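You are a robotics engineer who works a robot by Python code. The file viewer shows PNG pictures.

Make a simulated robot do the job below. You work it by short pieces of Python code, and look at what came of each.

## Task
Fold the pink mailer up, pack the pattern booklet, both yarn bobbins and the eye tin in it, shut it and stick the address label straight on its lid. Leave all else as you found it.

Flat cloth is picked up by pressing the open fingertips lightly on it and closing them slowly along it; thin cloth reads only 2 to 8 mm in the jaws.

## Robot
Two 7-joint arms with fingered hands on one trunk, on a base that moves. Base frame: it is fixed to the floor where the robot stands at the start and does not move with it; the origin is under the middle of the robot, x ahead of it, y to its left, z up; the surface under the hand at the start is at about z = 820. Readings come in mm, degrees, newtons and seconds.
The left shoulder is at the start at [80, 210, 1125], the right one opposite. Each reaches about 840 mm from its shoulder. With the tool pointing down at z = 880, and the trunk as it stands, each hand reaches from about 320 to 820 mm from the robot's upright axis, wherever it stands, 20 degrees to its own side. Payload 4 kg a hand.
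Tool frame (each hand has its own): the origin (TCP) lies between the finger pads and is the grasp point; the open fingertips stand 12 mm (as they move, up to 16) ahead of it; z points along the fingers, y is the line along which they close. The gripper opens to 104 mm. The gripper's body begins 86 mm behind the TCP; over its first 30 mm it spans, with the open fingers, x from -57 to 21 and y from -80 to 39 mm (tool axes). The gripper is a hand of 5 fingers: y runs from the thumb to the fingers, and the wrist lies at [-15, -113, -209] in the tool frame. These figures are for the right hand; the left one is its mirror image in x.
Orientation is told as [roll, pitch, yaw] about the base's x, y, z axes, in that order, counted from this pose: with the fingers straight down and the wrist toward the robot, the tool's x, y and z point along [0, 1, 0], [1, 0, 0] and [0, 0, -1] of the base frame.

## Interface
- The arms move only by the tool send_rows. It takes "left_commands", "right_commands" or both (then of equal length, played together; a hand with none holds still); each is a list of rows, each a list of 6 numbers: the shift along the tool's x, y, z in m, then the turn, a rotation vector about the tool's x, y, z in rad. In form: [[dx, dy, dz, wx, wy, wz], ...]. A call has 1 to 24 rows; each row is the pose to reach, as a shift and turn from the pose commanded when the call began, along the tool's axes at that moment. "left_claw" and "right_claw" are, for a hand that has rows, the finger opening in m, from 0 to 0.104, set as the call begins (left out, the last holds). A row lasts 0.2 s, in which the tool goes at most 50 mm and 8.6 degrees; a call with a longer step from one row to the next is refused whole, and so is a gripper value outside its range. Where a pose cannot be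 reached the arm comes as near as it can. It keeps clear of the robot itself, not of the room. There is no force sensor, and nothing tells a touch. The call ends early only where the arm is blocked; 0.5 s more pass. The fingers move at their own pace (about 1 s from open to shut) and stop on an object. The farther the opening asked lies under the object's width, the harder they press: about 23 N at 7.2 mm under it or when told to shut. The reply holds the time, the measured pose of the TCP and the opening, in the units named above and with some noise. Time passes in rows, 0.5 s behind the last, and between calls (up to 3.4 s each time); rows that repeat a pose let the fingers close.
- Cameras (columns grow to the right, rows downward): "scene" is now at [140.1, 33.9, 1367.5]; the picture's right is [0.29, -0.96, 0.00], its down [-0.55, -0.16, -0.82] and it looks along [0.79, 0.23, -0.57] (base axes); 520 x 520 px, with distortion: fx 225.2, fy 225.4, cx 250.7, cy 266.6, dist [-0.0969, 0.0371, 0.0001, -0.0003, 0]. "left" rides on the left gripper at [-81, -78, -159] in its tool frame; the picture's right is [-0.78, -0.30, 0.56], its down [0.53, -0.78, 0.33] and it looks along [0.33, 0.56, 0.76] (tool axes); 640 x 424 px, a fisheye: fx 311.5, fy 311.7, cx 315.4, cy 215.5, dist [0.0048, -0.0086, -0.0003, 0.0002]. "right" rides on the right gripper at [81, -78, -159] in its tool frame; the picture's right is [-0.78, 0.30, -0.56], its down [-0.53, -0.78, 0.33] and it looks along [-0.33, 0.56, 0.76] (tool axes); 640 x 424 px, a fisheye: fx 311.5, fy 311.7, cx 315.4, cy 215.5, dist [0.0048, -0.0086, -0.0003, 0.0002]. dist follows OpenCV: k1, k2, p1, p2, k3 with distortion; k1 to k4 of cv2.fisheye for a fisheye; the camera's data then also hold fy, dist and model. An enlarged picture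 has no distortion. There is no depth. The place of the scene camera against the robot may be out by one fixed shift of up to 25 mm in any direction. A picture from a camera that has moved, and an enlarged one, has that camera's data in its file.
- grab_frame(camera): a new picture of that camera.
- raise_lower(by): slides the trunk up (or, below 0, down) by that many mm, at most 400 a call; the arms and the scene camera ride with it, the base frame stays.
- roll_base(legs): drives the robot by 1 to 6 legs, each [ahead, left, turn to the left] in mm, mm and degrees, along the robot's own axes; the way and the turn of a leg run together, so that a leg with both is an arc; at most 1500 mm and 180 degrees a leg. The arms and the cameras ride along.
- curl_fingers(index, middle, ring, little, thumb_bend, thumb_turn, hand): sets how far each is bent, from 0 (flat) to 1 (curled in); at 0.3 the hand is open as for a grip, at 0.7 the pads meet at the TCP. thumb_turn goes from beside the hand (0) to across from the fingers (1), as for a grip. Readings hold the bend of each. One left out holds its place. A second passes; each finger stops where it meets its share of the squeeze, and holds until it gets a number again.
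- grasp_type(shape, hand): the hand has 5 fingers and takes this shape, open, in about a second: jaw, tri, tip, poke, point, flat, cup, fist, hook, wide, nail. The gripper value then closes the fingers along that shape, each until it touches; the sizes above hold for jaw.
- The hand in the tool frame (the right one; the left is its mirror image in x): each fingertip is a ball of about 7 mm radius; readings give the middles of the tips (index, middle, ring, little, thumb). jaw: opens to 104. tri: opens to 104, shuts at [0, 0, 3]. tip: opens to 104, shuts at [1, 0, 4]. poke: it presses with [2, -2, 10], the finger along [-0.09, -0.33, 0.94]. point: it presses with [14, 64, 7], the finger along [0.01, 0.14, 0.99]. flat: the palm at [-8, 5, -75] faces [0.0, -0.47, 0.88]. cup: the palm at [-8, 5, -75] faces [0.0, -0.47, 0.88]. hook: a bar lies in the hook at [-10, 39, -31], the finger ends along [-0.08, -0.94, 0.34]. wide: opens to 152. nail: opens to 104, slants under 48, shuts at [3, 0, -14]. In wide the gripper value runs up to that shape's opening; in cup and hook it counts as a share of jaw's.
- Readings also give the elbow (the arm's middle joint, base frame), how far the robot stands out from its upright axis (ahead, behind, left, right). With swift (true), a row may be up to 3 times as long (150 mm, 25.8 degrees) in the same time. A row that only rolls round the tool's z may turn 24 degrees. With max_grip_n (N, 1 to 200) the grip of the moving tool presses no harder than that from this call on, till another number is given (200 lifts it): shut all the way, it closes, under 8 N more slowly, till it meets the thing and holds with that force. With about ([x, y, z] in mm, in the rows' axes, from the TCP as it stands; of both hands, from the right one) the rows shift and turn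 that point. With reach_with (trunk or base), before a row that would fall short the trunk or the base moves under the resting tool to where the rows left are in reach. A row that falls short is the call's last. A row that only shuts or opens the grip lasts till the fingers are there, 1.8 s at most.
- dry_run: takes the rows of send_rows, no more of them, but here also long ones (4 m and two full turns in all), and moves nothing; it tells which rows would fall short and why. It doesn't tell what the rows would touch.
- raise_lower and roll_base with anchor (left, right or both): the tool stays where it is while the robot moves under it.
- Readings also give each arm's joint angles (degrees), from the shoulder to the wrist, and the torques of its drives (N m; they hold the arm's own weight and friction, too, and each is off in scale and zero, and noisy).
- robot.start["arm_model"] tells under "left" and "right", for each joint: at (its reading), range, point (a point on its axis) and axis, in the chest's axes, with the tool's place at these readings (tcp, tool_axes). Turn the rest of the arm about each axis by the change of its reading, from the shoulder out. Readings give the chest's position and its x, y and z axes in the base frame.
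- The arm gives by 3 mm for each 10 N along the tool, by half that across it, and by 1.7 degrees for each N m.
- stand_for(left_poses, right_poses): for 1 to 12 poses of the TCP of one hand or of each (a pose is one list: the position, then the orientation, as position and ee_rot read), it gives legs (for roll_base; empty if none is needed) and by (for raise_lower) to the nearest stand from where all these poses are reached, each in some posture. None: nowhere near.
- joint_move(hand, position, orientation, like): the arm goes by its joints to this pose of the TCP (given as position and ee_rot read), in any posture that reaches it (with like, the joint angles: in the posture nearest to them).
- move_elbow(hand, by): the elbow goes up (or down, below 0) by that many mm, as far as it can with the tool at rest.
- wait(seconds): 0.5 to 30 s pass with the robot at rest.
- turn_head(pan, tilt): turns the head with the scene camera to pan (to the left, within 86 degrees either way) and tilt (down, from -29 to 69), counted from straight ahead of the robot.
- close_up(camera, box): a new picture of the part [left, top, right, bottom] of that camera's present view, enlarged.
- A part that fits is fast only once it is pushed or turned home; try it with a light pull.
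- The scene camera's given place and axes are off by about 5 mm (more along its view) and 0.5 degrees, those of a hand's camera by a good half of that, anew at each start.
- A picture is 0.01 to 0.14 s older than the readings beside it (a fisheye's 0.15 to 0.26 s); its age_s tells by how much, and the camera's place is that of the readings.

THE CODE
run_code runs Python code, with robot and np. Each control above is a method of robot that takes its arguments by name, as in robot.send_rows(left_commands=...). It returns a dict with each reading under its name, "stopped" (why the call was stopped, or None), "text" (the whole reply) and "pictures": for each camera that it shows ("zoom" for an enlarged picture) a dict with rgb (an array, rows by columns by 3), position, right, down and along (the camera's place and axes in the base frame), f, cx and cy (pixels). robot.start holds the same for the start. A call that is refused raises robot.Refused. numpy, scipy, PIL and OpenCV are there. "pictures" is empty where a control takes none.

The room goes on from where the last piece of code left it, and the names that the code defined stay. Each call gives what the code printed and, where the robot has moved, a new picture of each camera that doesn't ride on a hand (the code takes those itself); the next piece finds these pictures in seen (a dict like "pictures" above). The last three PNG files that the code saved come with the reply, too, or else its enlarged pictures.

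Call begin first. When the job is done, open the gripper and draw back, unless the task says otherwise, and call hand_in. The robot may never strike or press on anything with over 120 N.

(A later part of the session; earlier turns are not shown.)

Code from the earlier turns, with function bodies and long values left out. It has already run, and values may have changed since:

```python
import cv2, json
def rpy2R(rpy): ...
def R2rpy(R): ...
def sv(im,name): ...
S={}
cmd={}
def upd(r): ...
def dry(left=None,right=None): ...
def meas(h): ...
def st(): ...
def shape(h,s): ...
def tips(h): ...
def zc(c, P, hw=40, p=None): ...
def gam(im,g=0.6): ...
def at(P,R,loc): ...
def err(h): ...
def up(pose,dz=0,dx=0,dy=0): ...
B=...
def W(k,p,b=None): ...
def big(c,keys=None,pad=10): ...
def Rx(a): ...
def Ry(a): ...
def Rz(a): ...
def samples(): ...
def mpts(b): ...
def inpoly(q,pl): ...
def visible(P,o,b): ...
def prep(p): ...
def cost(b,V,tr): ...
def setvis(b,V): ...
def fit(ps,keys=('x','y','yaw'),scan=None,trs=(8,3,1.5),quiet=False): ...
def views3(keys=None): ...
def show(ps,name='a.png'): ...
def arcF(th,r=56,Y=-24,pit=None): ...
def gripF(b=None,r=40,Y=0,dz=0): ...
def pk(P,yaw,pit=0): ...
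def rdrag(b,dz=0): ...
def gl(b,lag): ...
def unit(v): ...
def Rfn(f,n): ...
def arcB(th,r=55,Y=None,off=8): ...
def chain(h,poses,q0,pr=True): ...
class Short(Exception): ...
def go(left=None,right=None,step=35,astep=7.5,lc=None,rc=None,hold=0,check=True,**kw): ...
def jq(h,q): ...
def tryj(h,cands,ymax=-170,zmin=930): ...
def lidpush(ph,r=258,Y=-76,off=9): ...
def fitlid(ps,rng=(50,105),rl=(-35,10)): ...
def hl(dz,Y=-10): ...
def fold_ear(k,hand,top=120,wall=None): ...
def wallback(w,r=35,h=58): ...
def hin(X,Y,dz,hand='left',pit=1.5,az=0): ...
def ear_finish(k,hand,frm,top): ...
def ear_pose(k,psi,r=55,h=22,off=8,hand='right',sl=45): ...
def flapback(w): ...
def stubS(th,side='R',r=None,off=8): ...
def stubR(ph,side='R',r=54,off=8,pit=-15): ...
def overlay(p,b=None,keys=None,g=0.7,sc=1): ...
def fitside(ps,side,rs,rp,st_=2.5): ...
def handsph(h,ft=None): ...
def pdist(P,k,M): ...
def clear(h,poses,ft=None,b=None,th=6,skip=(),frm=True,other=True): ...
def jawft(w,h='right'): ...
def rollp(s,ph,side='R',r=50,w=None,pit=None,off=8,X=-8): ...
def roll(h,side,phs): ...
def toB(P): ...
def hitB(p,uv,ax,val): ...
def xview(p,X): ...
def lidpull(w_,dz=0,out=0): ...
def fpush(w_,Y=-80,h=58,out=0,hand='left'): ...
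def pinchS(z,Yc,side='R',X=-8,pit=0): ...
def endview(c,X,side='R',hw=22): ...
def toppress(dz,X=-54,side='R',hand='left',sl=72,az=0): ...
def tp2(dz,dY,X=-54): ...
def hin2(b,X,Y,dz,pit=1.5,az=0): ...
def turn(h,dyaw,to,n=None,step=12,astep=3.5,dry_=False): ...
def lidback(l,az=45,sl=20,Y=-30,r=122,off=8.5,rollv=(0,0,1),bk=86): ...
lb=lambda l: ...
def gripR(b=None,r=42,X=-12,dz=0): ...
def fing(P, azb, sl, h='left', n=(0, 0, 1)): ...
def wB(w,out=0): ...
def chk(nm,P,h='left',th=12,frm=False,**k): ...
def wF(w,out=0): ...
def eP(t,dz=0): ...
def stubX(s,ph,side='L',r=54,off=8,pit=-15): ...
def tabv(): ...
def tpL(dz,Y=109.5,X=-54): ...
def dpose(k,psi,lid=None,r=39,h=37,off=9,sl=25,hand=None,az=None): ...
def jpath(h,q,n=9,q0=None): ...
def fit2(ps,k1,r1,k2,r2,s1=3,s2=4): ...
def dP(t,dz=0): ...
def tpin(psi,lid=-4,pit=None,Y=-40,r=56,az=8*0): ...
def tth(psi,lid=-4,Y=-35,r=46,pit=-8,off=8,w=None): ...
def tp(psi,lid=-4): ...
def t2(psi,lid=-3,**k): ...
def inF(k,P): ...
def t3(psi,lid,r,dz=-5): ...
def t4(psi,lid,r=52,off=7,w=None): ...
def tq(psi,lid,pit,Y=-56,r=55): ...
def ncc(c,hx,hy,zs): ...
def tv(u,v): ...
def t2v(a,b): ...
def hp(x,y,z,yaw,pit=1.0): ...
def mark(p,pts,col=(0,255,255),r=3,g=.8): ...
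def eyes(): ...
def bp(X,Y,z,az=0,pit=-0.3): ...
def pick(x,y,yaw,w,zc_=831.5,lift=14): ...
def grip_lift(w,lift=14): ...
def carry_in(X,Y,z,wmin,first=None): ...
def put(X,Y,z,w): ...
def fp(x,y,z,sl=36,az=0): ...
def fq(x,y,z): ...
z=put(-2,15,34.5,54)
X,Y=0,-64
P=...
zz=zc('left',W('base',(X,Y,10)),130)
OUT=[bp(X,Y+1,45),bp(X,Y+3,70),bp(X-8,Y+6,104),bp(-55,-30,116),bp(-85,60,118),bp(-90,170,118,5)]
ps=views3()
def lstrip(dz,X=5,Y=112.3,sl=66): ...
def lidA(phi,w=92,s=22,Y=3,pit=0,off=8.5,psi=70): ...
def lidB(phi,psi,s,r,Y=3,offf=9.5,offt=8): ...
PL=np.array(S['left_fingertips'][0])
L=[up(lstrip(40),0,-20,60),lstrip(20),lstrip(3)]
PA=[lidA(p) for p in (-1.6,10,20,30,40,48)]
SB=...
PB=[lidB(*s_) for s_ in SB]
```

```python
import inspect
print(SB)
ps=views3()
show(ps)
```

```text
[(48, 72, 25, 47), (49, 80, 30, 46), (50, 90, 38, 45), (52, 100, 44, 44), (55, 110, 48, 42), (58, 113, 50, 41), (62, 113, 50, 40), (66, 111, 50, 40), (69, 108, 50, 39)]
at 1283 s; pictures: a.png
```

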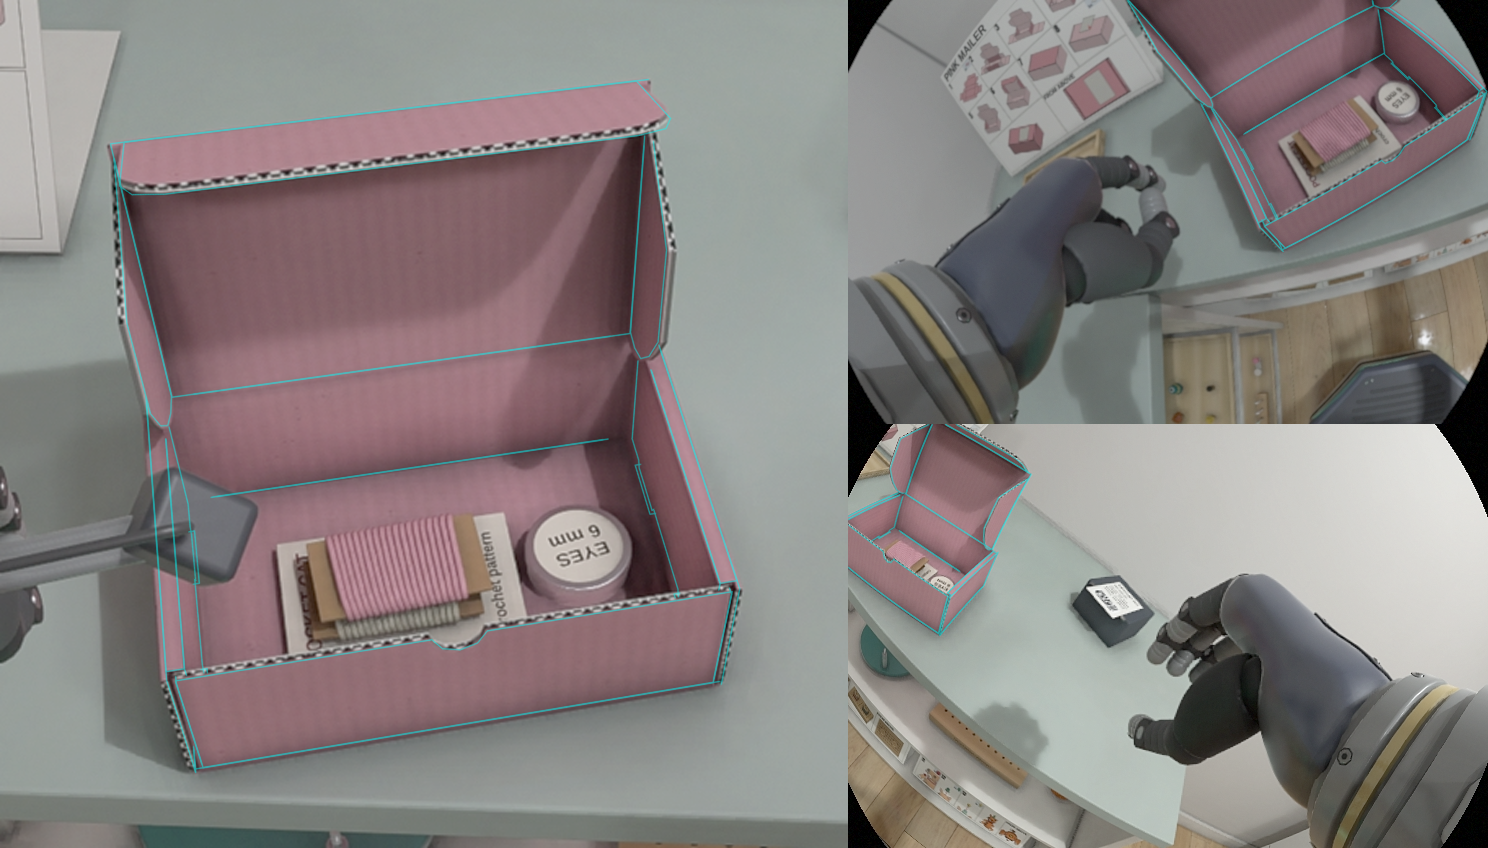

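```python
st()
for X in (5,-10,-25,-40):
  for sl in (66,55,45):
    P=[lstrip(d,X=X,sl=sl) for d in (20,0)]
    c=clear('left',P,frm=False,th=15,other=False)
    c2=[clear('left',P[1:],frm=False,th=15,other=False,b={**B,'lid':a,'tuck':t},skip=('sL','aL','bL','eFL','eBL')) for a,t in ((20,70),(45,70),(62,113),(88,90))]
    print(X,sl,c,c2,dry(left=P)[:60].split('\n')[0])
```

```text
left [503.1 165.2 939.1] [-0.1 -0.5 18.4] w 0.0 point err [0.3 0.4 1.1] 0.3 q [-53, 3, 50, 130, -16, -96, 16] elb [177. 154. 934.]
right [ 480.3 -331.7 1061.7] [  0.3 -24.8  10. ] w 34.6 jaw err [ 0.3 -1.7  1.7] 0.4 q [89, 18, -51, 137, 53, -88, -16] elb [ 149. -337.  949.]
5 66 {'dL': (-5, 'f0', 0), 'sL': (2, 'tip0', 1), 'aL': (2, 'tip0', 1), 'bL': (4, 'tip0', 1)} [{'dL': (-8, 'f0', 0)}, {'lid': (1, 'f0', 0), 'dL': (-8, 'f0', 0)}, {'lid': (-6, 'f0', 0), 'dL': (-8, 'f0', 0)}, {'lid': (5, 'tip0', 0), 'dL': (5, 'tip0', 0)}] every row is in reach
5 55 {'dL': (-1, 'f0', 0), 'sL': (2, 'tip0', 1), 'aL': (2, 'tip0', 1), 'bL': (4, 'tip0', 1)} [{'dL': (-5, 'f0', 0)}, {'lid': (9, 'f0', 0), 'dL': (-4, 'f0', 0)}, {'lid': (-3, 'f0', 0), 'dL': (-3, 'f0', 0)}, {'lid': (5, 'tip0', 0), 'dL': (5, 'tip0', 0)}] every row is in reach
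5 45 {'dL': (1, 'f0', 0), 'sL': (2, 'tip0', 1), 'aL': (2, 'tip0', 1), 'bL': (4, 'tip0', 1)} [{'dL': (-1, 'f0', 0)}, {'lid': (14, 'f0', 0), 'dL': (0, 'f0', 0)}, {'lid': (1, 'f0', 0), 'dL': (1, 'f0', 0)}, {'lid': (5, 'tip0', 0), 'dL': (5, 'tip0', 0)}] every row is in reach
-10 66 {'dL': (9, 'f0', 1), 'sL': (2, 'tip0', 1), 'aL': (2, 'tip0', 1), 'bL': (4, 'tip0', 1), 'eFL': (13, 'tip0', 1)} [{'dL': (-7, 'f0', 0)}, {'lid': (9, 'f0', 0), 'dL': (-8, 'f0', 0)}, {'lid': (-4, 'f0', 0), 'dL': (-8, 'f0', 0)}, {'lid': (5, 'tip0', 0), 'dL': (5, 'tip0', 0)}] every row is in reach
-10 55 {'dL': (11, 'f0', 0), 'sL': (2, 'tip0', 1), 'aL': (2, 'tip0', 1), 'bL': (4, 'tip0', 1), 'eFL': (13, 'tip0', 1)} [{'dL': (-6, 'f0', 0)}, {'lid': (15, 'f0', 0), 'dL': (-4, 'f0', 0)}, {'lid': (1, 'f0', 0), 'dL': (-4, 'f0', 0)}, {'lid': (5, 'tip0', 0), 'dL': (5, 'tip0', 0)}] every row is in reach
-10 45 {'dL': (12, 'f0', 0), 'sL': (2, 'tip0', 1), 'aL': (2, 'tip0', 1), 'bL': (4, 'tip0', 1), 'eFL': (13, 'tip0', 1)} [{'dL': (-1, 'f0', 0)}, {'dL': (0, 'f0', 0)}, {'lid': (3, 'f0', 0), 'dL': (1, 'f0', 0)}, {'lid': (5, 'tip0', 0), 'dL': (5, 'tip0', 0)}] every row is in reach
-25 66 {'sL': (2, 'tip0', 1), 'aL': (2, 'tip0', 1), 'bL': (4, 'tip0', 1), 'eFL': (7, 'tip0', 1)} [{'dL': (-1, 'f0', 0)}, {'dL': (-8, 'f0', 0)}, {'lid': (-2, 'f0', 0), 'dL': (-8, 'f0', 0)}, {'lid': (4, 'tip0', 0), 'dL': (4, 'tip0', 0)}] every row is in reach
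-25 55 {'sL': (2, 'tip0', 1), 'aL': (2, 'tip0', 1), 'bL': (4, 'tip0', 1), 'eFL': (7, 'tip0', 1)} [{'dL': (4, 'f0', 0)}, {'dL': (-5, 'f0', 0)}, {'lid': (3, 'f0', 0), 'dL': (-4, 'f0', 0)}, {'lid': (4, 'tip0', 0), 'dL': (4, 'tip0', 0)}] every row is in reach
-25 45 {'sL': (2, 'tip0', 1), 'aL': (2, 'tip0', 1), 'bL': (4, 'tip0', 1), 'eFL': (7, 'tip0', 1)} [{'dL': (7, 'f0', 0)}, {'dL': (-1, 'f0', 0)}, {'lid': (9, 'f0', 0), 'dL': (0, 'f0', 0)}, {'lid': (4, 'tip0', 0), 'dL': (4, 'tip0', 0)}] every row is in reach
-40 66 {'sL': (2, 'tip0', 1), 'aL': (2, 'tip0', 1), 'bL': (4, 'tip0', 1), 'eFL': (5, 'tip0', 1)} [{'dL': (11, 'f0', 0)}, {'dL': (-7, 'f0', 0)}, {'lid': (-1, 'f0', 0), 'tuck': (7, 'f0', 0), 'dL': (-8, 'f0', 0)}, {'lid': (4, 'tip0', 0), 'dL': (4, 'tip0', 0)}] every row is in reach
-40 55 {'sL': (2, 'tip0', 1), 'aL': (2, 'tip0', 1), 'bL': (4, 'tip0', 1), 'eFL': (5, 'tip0', 1)} [{}, {'dL': (-5, 'f0', 0)}, {'lid': (8, 'f0', 0), 'tuck': (9, 'f0', 0), 'dL': (-4, 'f0', 0)}, {'lid': (4, 'tip0', 0), 'dL': (4, 'tip0', 0)}] every row is in reach
-40 45 {'sL': (2, 'tip0', 1), 'aL': (2, 'tip0', 1), 'bL': (4, 'tip0', 1), 'eFL': (5, 'tip0', 1)} [{}, {'dL': (-1, 'f0', 0)}, {'lid': (12, 'f0', 0), 'tuck': (12, 'f0', 0), 'dL': (0, 'f0', 0)}, {'lid': (4, 'tip0', 0), 'dL': (4, 'tip0', 0)}] every row is in reach
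at 1283 s; pictures: scene
```

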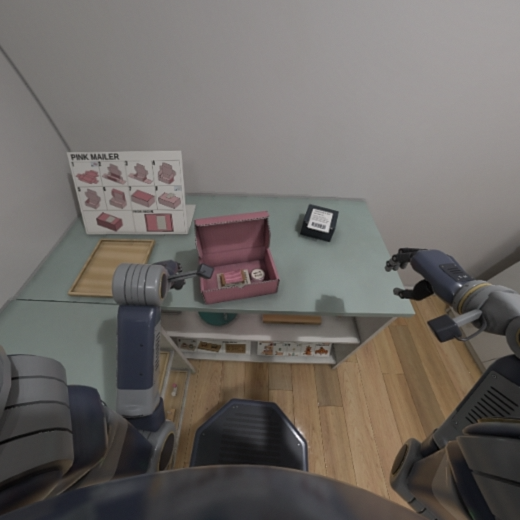

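```python
P=[up(cmd['left'],30),lstrip(45,X=0,Y=140,sl=45),lstrip(8,X=0,Y=113,sl=45)]
print(clear('left',P,th=20)); print(dry(left=P)[:200])
print([np.round(p[0]) for p in P],R2rpy(P[-1][1]))
```

```text
{'dL': (10, 'f0', 2), 'sL': (10, 'tip0', 2), 'aL': (10, 'tip0', 2), 'bL': (11, 'tip0', 2)}
every row is in reach
left fingertips at the last pose, as now bent (base frame): [[581.0, 213.0, 913.0], [573.0, 300.0, 945.0], [585.0, 310.0, 950.0], [596.0, 314.0, 954.0], [563.0, 247.0, 928.0]]
[array([503., 165., 968.]), array([598., 219., 930.]), array([604., 192., 893.])] [ 1.27222187e-14 -1.81780188e+01 -7.65675923e+01]
at 1283 s; pictures: scene
```

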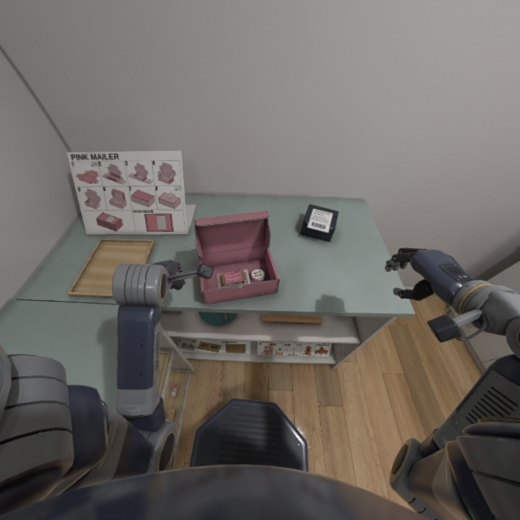

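```python
go(left=P,hold=1); st()
ps=views3(); fit(ps); show(ps)
print(toB(tips('left')[0]))
```

```text
left [605.4 191.9 894.3] [  0.2 -18.4 -77.2] w 0.0 point err [ 0.9 -0.4  1.4] 0.6 q [30, 34, -1, 69, 58, -108, -88] elb [317. 236. 974.]
right [ 481.9 -332.2 1062.1] [  0.3 -24.8  10. ] w 34.6 jaw err [ 1.9 -2.2  2.1] 0.4 q [89, 18, -51, 137, 53, -88, -16] elb [ 149. -336.  946.]
{'x': 630.7, 'y': 21.0, 'yaw': 13.4}
[  0.15950089 112.43452271  93.26497686]
at 1288 s; pictures: scene, a.png
```

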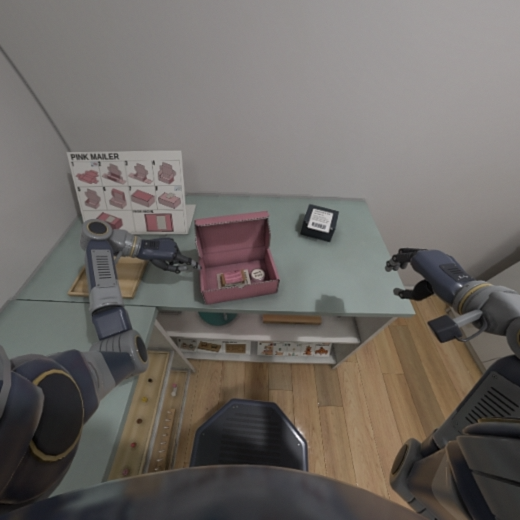

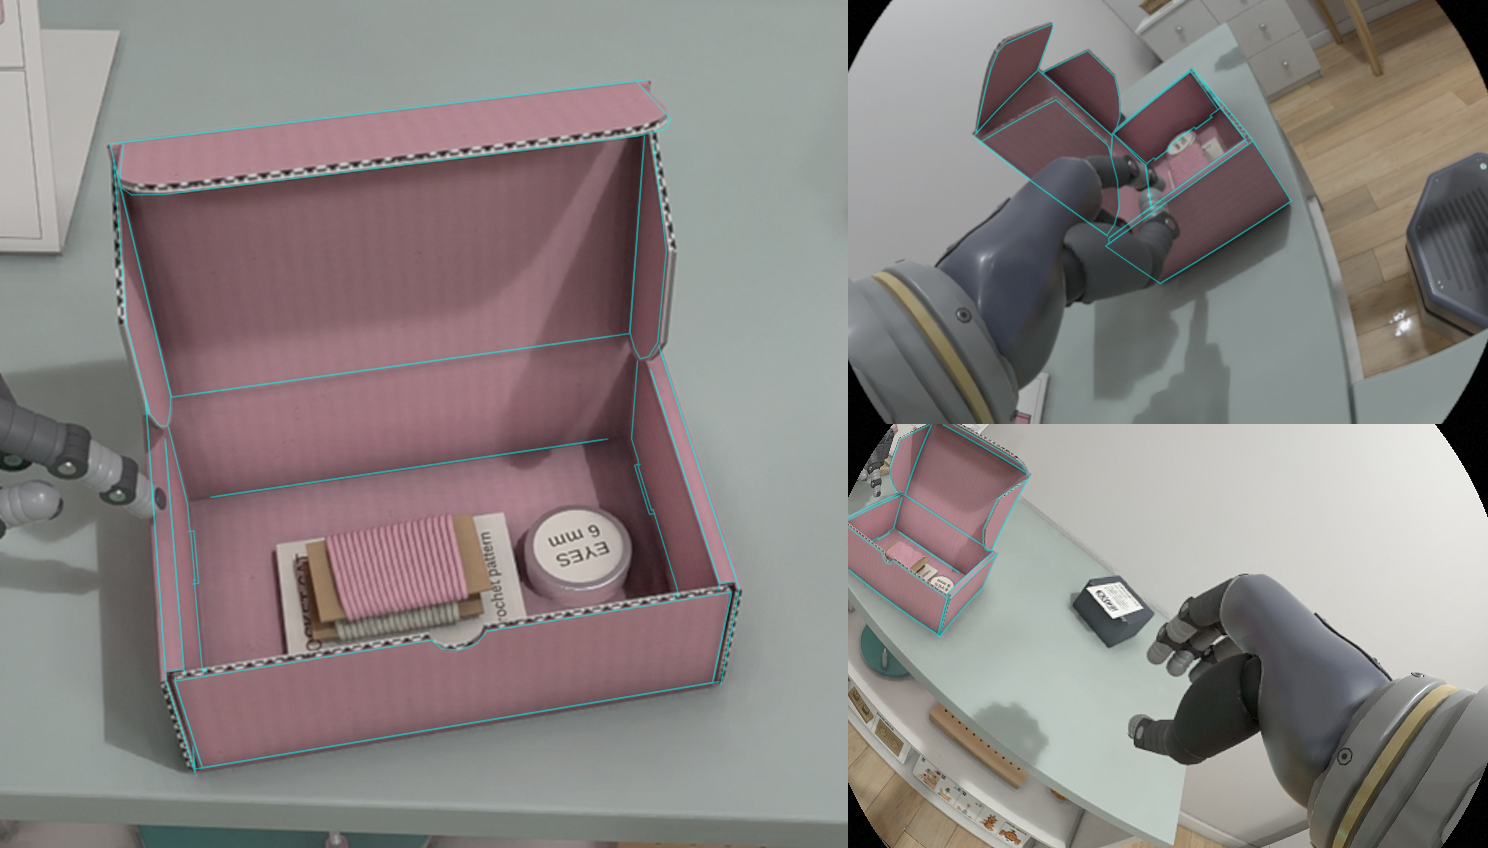

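```python
go(left=[lstrip(0,X=0,Y=113,sl=45),lstrip(-13,X=0,Y=114,sl=45)],step=5,hold=1); st()
ps=views3(); fit(ps); 
print(toB(tips('left')[0]), S['left_fingertips'][0])
z1=zc('scene',W('base',(0,110,75)),hw=22); z2=zc('left',W('base',(0,110,75)),hw=70)
sv(np.hstack([cv2.resize(z1['rgb'],(600,600)),cv2.resize(z2['rgb'],(900,600))]),'a.png')
```

```text
left [604.9 193.3 876.5] [  0.2 -19.1 -77.1] w 0.0 point err [ 0.7 -0.2  4.6] 1.0 q [31, 33, -1, 66, 58, -106, -91] elb [318. 234. 971.]
right [ 481.4 -332.  1062.2] [  0.3 -24.8  10. ] w 34.6 jaw err [ 1.4 -2.   2.2] 0.4 q [89, 18, -51, 137, 53, -88, -16] elb [ 148. -337.  945.]
{'x': 630.6, 'y': 20.7, 'yaw': 13.4}
[  1.11738579 111.2670947   78.95341093] [-13.3, 66.9, -1.7]
at 1289 s; pictures: scene, a.png
```

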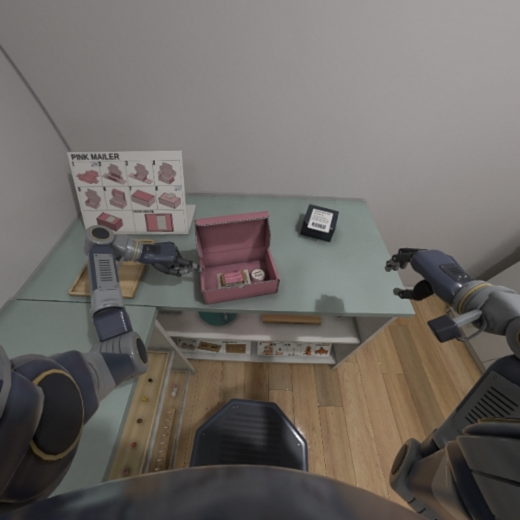

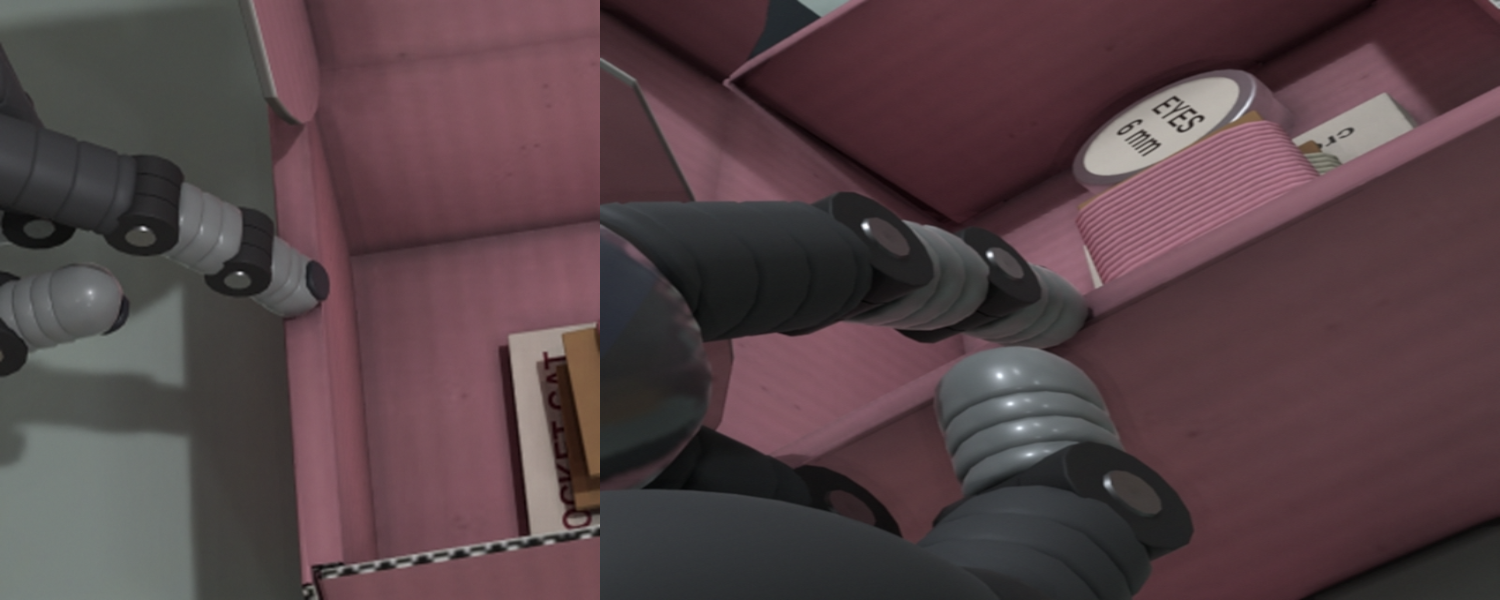

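```python
go(left=[lstrip(2,X=0,Y=113.5,sl=45),lstrip(0,X=0,Y=115,sl=45),lstrip(-19,X=0,Y=117.5,sl=45)],step=6,hold=1); st()
ps=views3(); fit(ps); 
print(toB(tips('left')[0]), S['left_fingertips'][0])
z1=zc('scene',W('base',(0,110,75)),hw=22); z2=zc('left',W('base',(0,110,75)),hw=70)
sv(np.hstack([cv2.resize(z1['rgb'],(600,600)),cv2.resize(z2['rgb'],(900,600))]),'a.png')
PA=[lidA(a,Y=10) for a in (-3,5,12,20,30,40,48)]
for p in PA: print(round(p[1]['lid']),np.round(p[0][0]),clear('right',[p[0]],ft=jawft(92),b=p[1],frm=False,th=25))
P0=[up(PA[0][0],70,dy=-200),up(PA[0][0],70),PA[0][0]]
print(clear('right',P0,ft=jawft(92),th=25)); print(dry(right=P0+[p[0] for p in PA])[:300])
```

```text
left [604.4 197.  869.7] [  0.3 -19.4 -77. ] w 0.0 point err [1.  0.4 3.8] 1.3 q [31, 33, -1, 65, 58, -106, -92] elb [316. 234. 970.]
right [ 481.5 -332.4 1062.1] [  0.3 -24.8  10. ] w 34.6 jaw err [ 1.5 -2.4  2.1] 0.4 q [89, 18, -51, 137, 53, -88, -16] elb [ 148. -337.  945.]
{'x': 632.1, 'y': 13.1, 'yaw': 13.6}
[  0.77136766 119.57694009  75.82776099] [-14.8, 71.1, -3.8]
-3 [ 660.   30. 1015.] {'lid': (0, 'tip3', 0), 'tuck': (2, 'tip3', 0)}
5 [ 644.   26. 1015.] {'lid': (0, 'tip1', 0), 'tuck': (4, 'tip3', 0)}
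12 [ 630.   23. 1014.] {'lid': (0, 'tip1', 0), 'tuck': (6, 'tip3', 0)}
20 [ 615.   19. 1011.] {'lid': (0, 'tip1', 0), 'tuck': (8, 'tip3', 0)}
30 [ 596.   15. 1004.] {'lid': (0, 'tip1', 0), 'tuck': (10, 'tip3', 0)}
40 [579.  11. 993.] {'lid': (0, 'tip1', 0), 'tuck': (13, 'tip3', 0)}
48 [567.   8. 982.] {'lid': (0, 'tip1', 0), 'tuck': (14, 'tip2', 0)}
{'lid': (3, 'tip3', 2), 'tuck': (3, 'tip3', 2)}
every row is in reach
right fingertips at the last pose, as now bent (base frame): [[582.0, 101.0, 981.0], [589.0, 86.0, 981.0], [596.0, 71.0, 984.0], [602.0, 57.0, 996.0], [537.0, 77.0, 982.0]]
at 1292 s; pictures: scene, a.png
```

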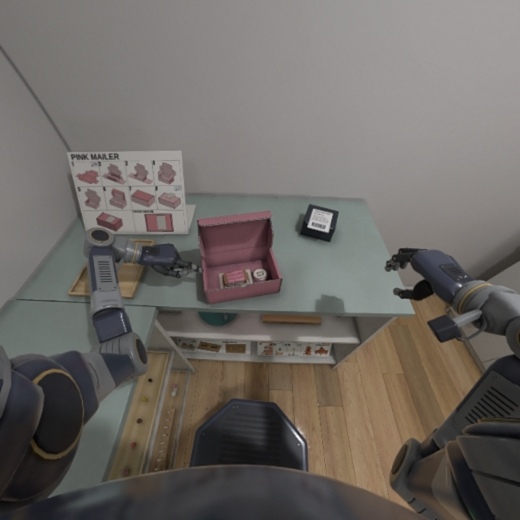

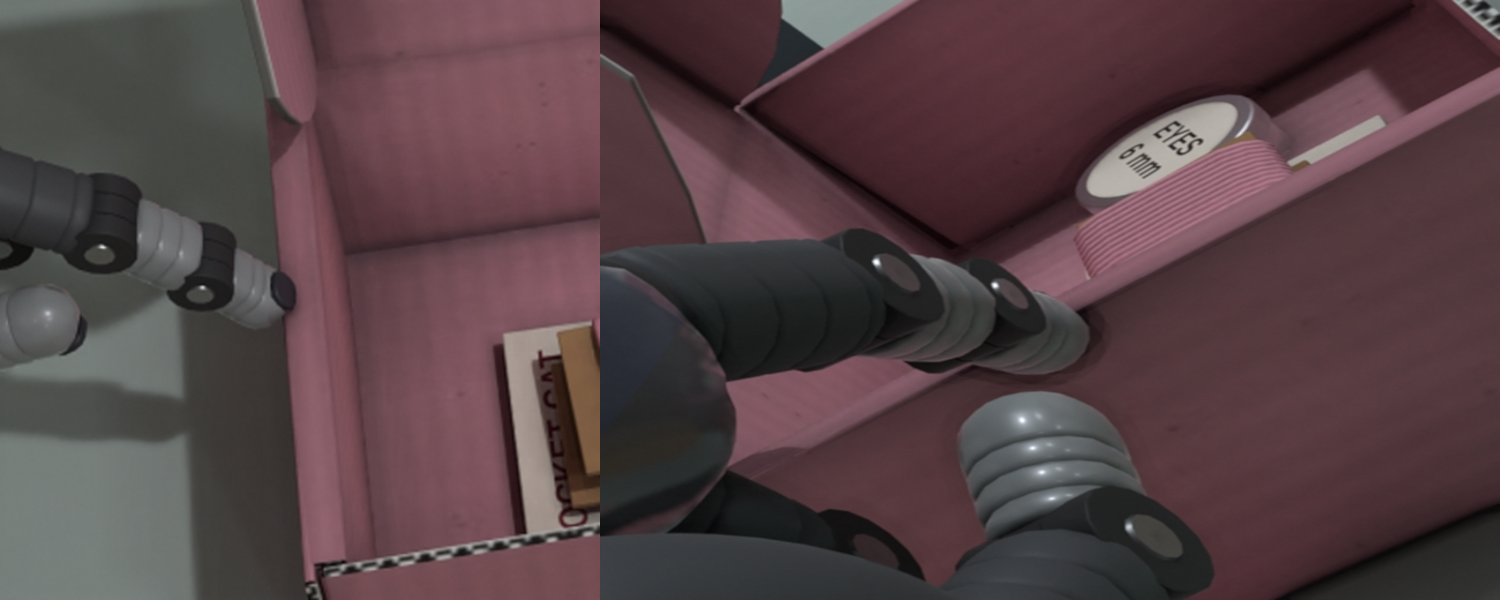

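```python
print(PL)
go(left=[up(cmd['left'],12,dy=3),up(cmd['left'],30,dy=3)],step=8)
ps=views3(); fit(ps)
go(left=[lstrip(10,X=0,Y=114,sl=62),lstrip(2,X=0,Y=112.8,sl=62)],step=12,hold=1)
print(toB(tips('left')[0]), S['left_fingertips'][0])
go(left=[lstrip(-14,X=0,Y=113.5,sl=62)],step=5,hold=1); st()
ps=views3(); fit(ps); 
print(toB(tips('left')[0]), S['left_fingertips'][0])
z1=zc('scene',W('base',(0,110,75)),hw=22); z2=zc('left',W('base',(0,110,75)),hw=70)
sv(np.hstack([cv2.resize(z1['rgb'],(600,600)),cv2.resize(z2['rgb'],(900,600))]),'a.png')
```

```text
[-14.3  63.1  -0.1]
{'x': 631.1, 'y': 13.5, 'yaw': 13.6}
[ -0.91358519 112.4500475   85.8942427 ] [-14.3, 63.2, 0.1]
left [604.2 189.1 896.7] [  0.2  -3.2 -76.9] w 0.0 point err [0.7 0.5 7.4] 2.1 q [27, 35, -7, 76, 47, -108, -80] elb [326. 233. 973.]
right [ 481.1 -331.2 1062.9] [  0.3 -24.8  10. ] w 34.6 jaw err [ 1.1 -1.2  2.9] 0.4 q [89, 18, -51, 137, 52, -88, -16] elb [ 148. -337.  945.]
{'x': 631.7, 'y': 13.1, 'yaw': 13.6}
[ -1.51604527 112.77514     80.37230672] [-15.6, 65.0, -1.1]
at 1296 s; pictures: scene, a.png
```

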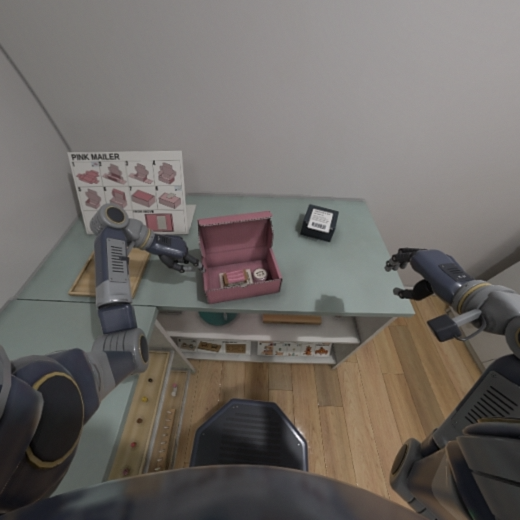

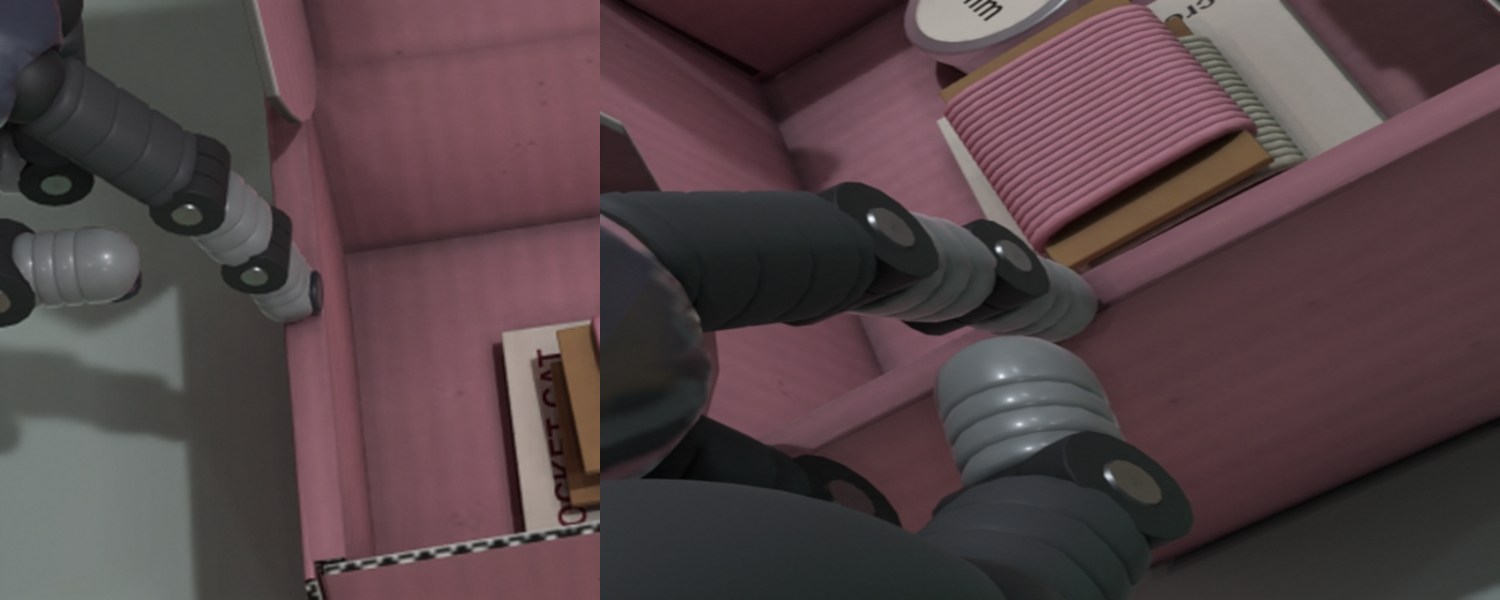

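```python
PA=[lidA(a,Y=10) for a in (-5,5,12,20,30,40,48)]
P0=[up(PA[0][0],75,dy=-200),up(PA[0][0],75)]
print(clear('right',P0+[PA[0][0]],ft=jawft(92),th=25))
go(right=P0,rc=92)
go(right=[PA[0][0]],step=20,hold=1); st()
ps=views3(); fit(ps,scan={'lid':(-10,10)}); show(ps); print(toB(tips('right')).round())
```

```text
{'tuck': (5, 'thb', 2), 'lid': (7, 'tip3', 2)}
left [603.5 186.8 896.5] [  0.2  -3.6 -77. ] w 96.2 point err [ 0.  -1.7  7.2] 2.5 q [27, 34, -7, 76, 47, -108, -80] elb [325. 231. 976.]
right [ 664.4   31.  1016.1] [ 0.2  0.1 13.5] w 92.3 jaw err [ 0.7 -0.1  2. ] 0.3 q [-4, 68, -59, 73, 31, -84, 45] elb [ 442. -270. 1114.]
{'x': 632.0, 'y': 13.6, 'yaw': 13.5, 'lid': -1.2}
[[ 89.  16. 191.]
 [ 88.  -2. 190.]
 [ 89. -17. 194.]
 [ 86. -33. 211.]
 [-19.  10. 192.]]
at 1301 s; pictures: scene, a.png
```

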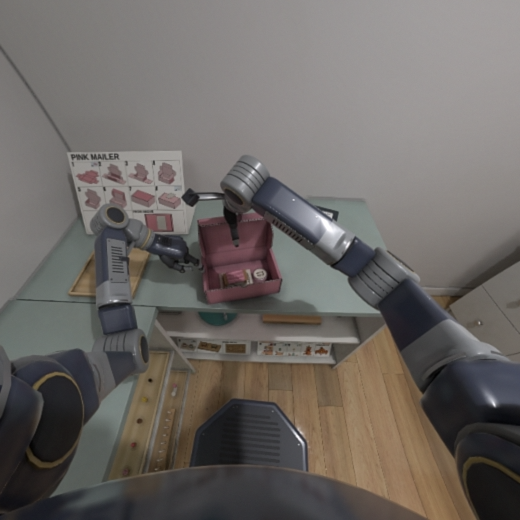

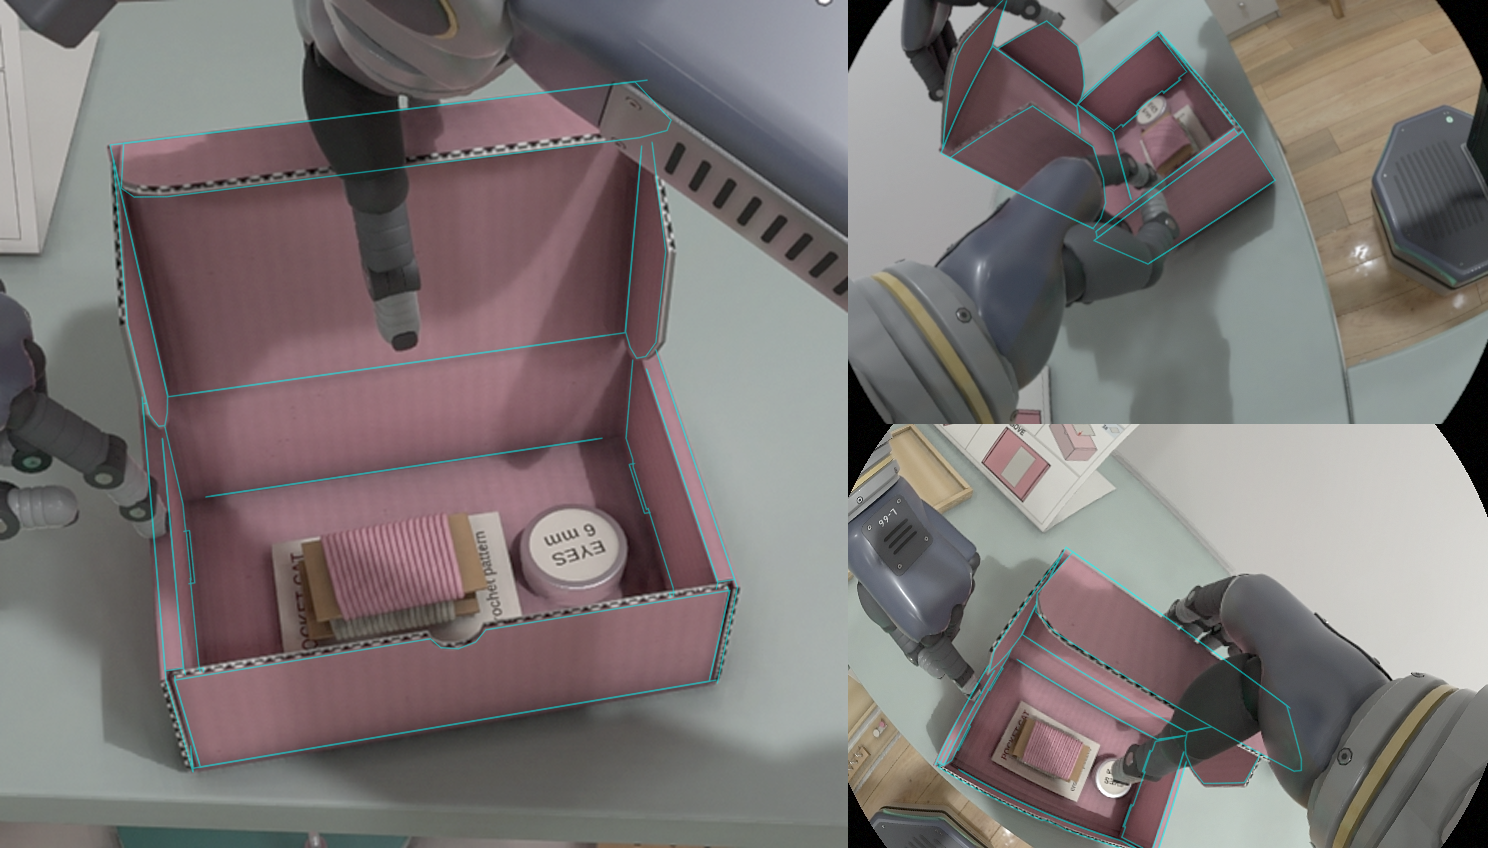

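```python
def flapviews():
    zl=zc('scene',W('base',(35,105,85)),hw=24); zr=zc('right',W('base',(35,105,85)),hw=70); z3=zc('left',W('base',(35,-105,85)),hw=60); z4=zc('scene',W('base',(35,-105,85)),hw=24)
    sv(np.vstack([np.hstack([cv2.resize(zl['rgb'],(480,480)),cv2.resize(zr['rgb'],(724,480))]),np.hstack([cv2.resize(z4['rgb'],(480,480)),cv2.resize(z3['rgb'],(724,480))])]),'b.png')
go(right=[lidA(a,Y=10)[0] for a in (2,7,12,17,22)],step=6,hold=1); st()
ps=views3(); fit(ps,scan={'lid':(5,30)}); fit(ps,keys=('x','y','yaw','lid','tuck','dL','dR','Bk'),trs=(3,1.5)); show(ps); print(toB(tips('right')).round(), toB(tips('left')[0]))
flapviews()
```

```text
left [603.2 187.  896.5] [  0.2  -3.6 -77.1] w 96.2 point err [-0.3 -1.5  7.2] 2.5 q [27, 34, -7, 76, 47, -108, -80] elb [325. 231. 976.]
right [ 612.5   17.7 1012.2] [ 0.3  0.  13.3] w 93.2 jaw err [ 1.6 -1.   2.5] 0.4 q [0, 64, -62, 87, 29, -91, 51] elb [ 428. -286. 1093.]
{'x': 631.6, 'y': 13.6, 'yaw': 13.6, 'lid': 18.8}
{'x': 631.8, 'y': 13.7, 'yaw': 13.5, 'lid': 17.2, 'tuck': 67.4, 'dL': 88.9, 'dR': 95.7, 'Bk': 91.5}
[[ 36.  14. 187.]
 [ 36.  -3. 187.]
 [ 36. -18. 190.]
 [ 33. -34. 207.]
 [-73.   9. 189.]] [ -2.1873673  113.59077381  79.13138054]
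at 1304 s; pictures: scene, a.png, b.png
```

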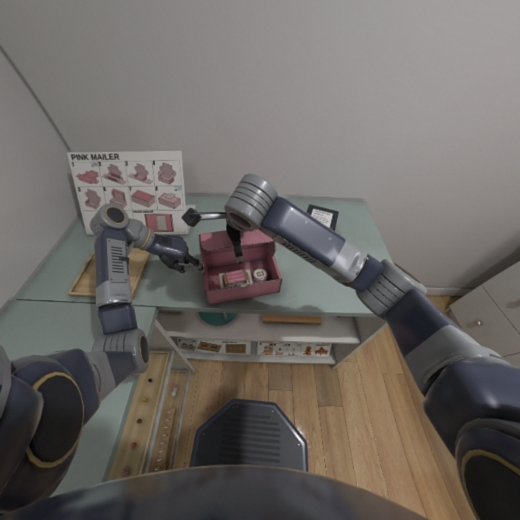

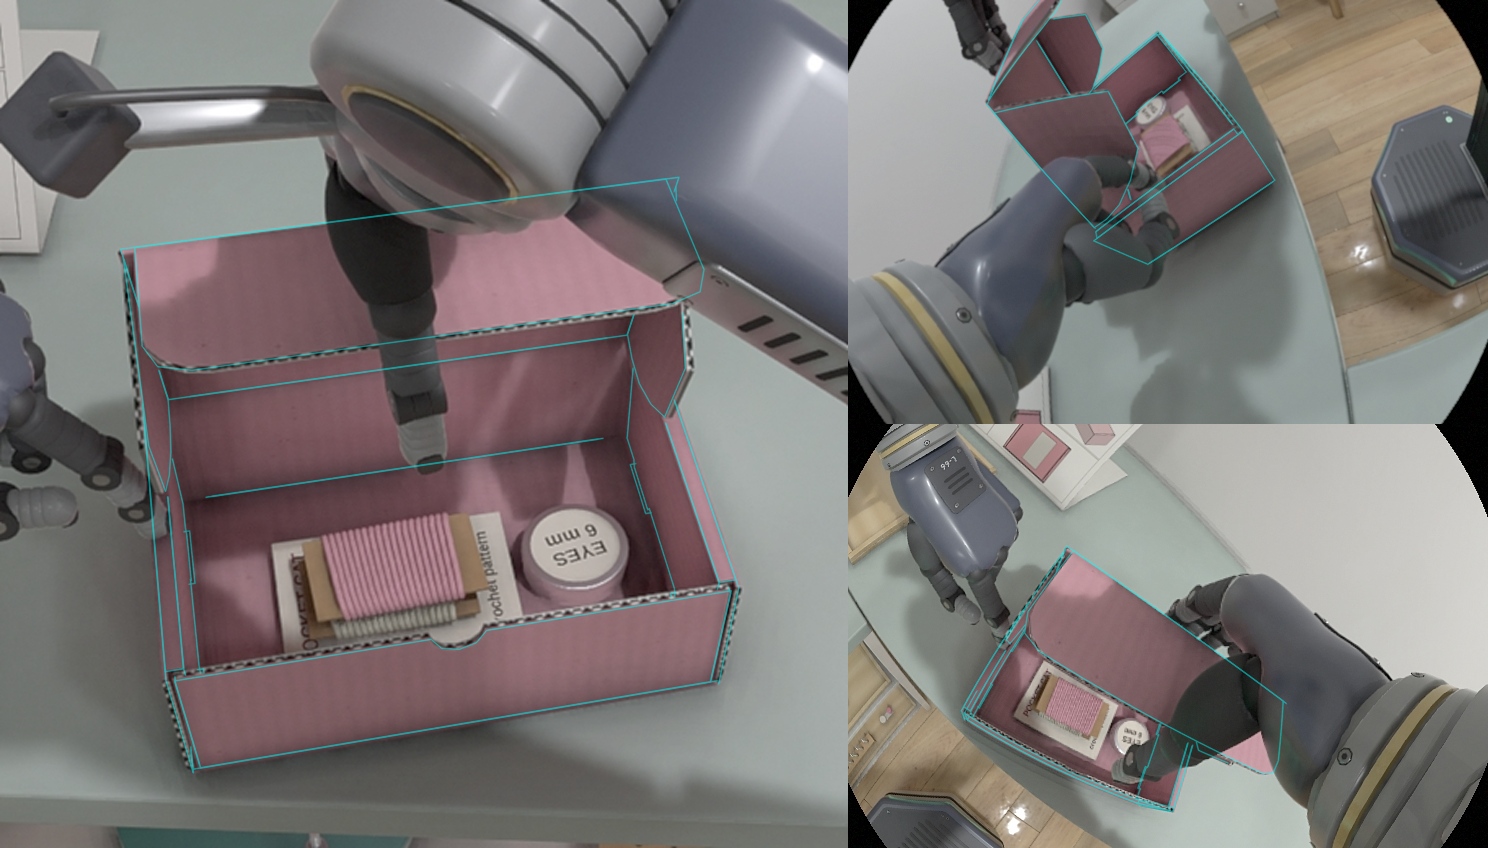

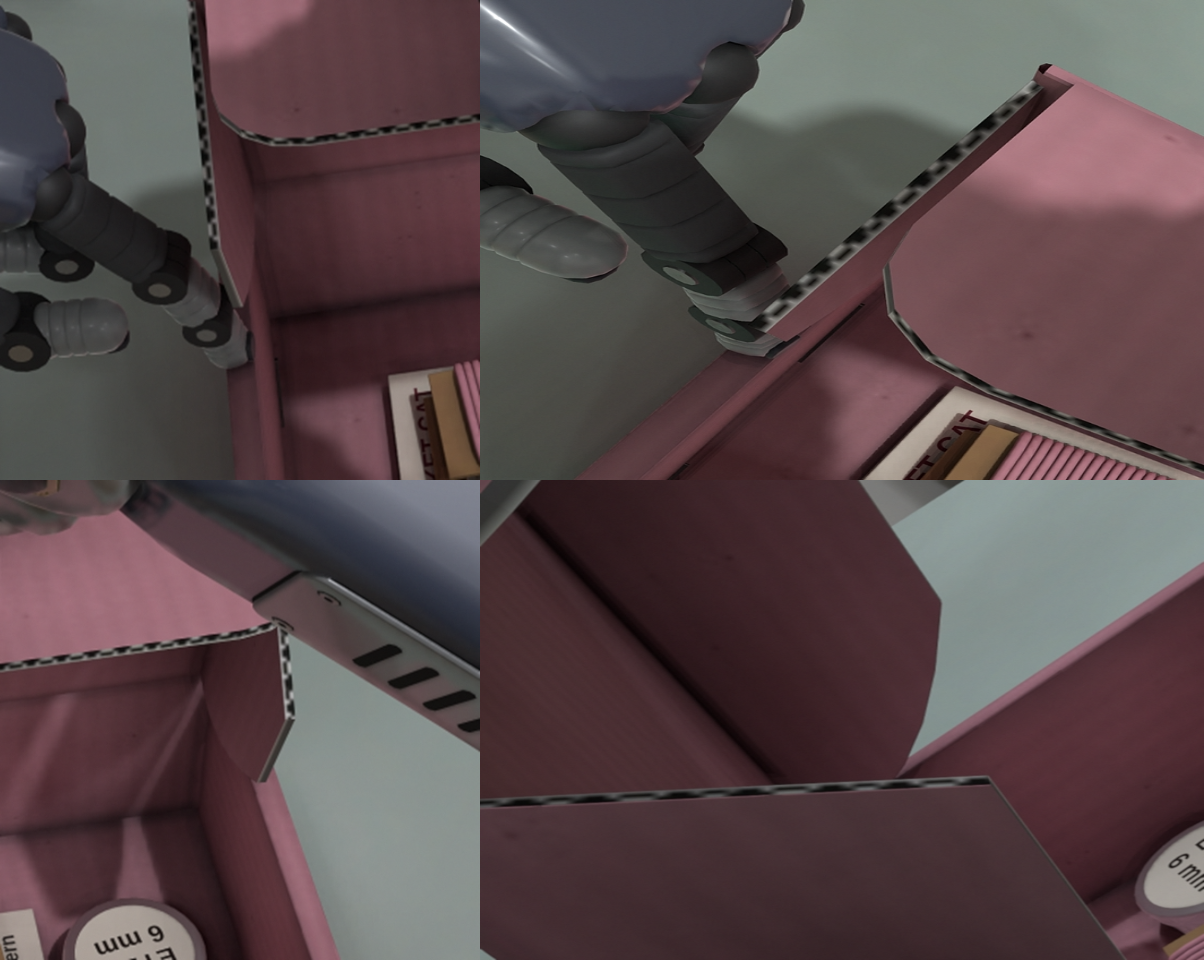

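```python
B['Bk']=90.5
go(right=[lidA(a,Y=10)[0] for a in (26,30,34,38)],step=5,hold=1); st()
ps=views3(); fit(ps,scan={'lid':(20,45)}); fit(ps,keys=('x','y','yaw','lid','tuck','dL','dR','Bk'),trs=(3,1.5)); show(ps); print(toB(tips('right')).round(), toB(tips('left')[0]))
flapviews()
```

```text
left [603.4 186.9 896. ] [  0.   -3.5 -77.1] w 0.0 point err [-0.1 -1.6  6.7] 2.4 q [27, 34, -7, 76, 47, -108, -80] elb [325. 232. 979.]
right [ 584.8   13.3 1000.9] [ 0.2 -0.6 13.5] w 92.6 jaw err [3.2 1.4 5.8] 0.6 q [2, 60, -64, 94, 26, -93, 53] elb [ 419. -296. 1076.]
{'x': 629.2, 'y': 12.5, 'yaw': 11.5, 'lid': 31.9}
{'x': 630.7, 'y': 12.3, 'yaw': 10.7, 'lid': 25.1, 'tuck': 70.1, 'dL': 88.9, 'dR': 95.8, 'Bk': 95.7}
[[ 10.  17. 178.]
 [  9.   1. 177.]
 [ 10. -14. 180.]
 [  8. -30. 196.]
 [-99.   7. 177.]] [ -5.58133307 112.71759072  78.08417928]
at 1306 s; pictures: scene, a.png, b.png
```

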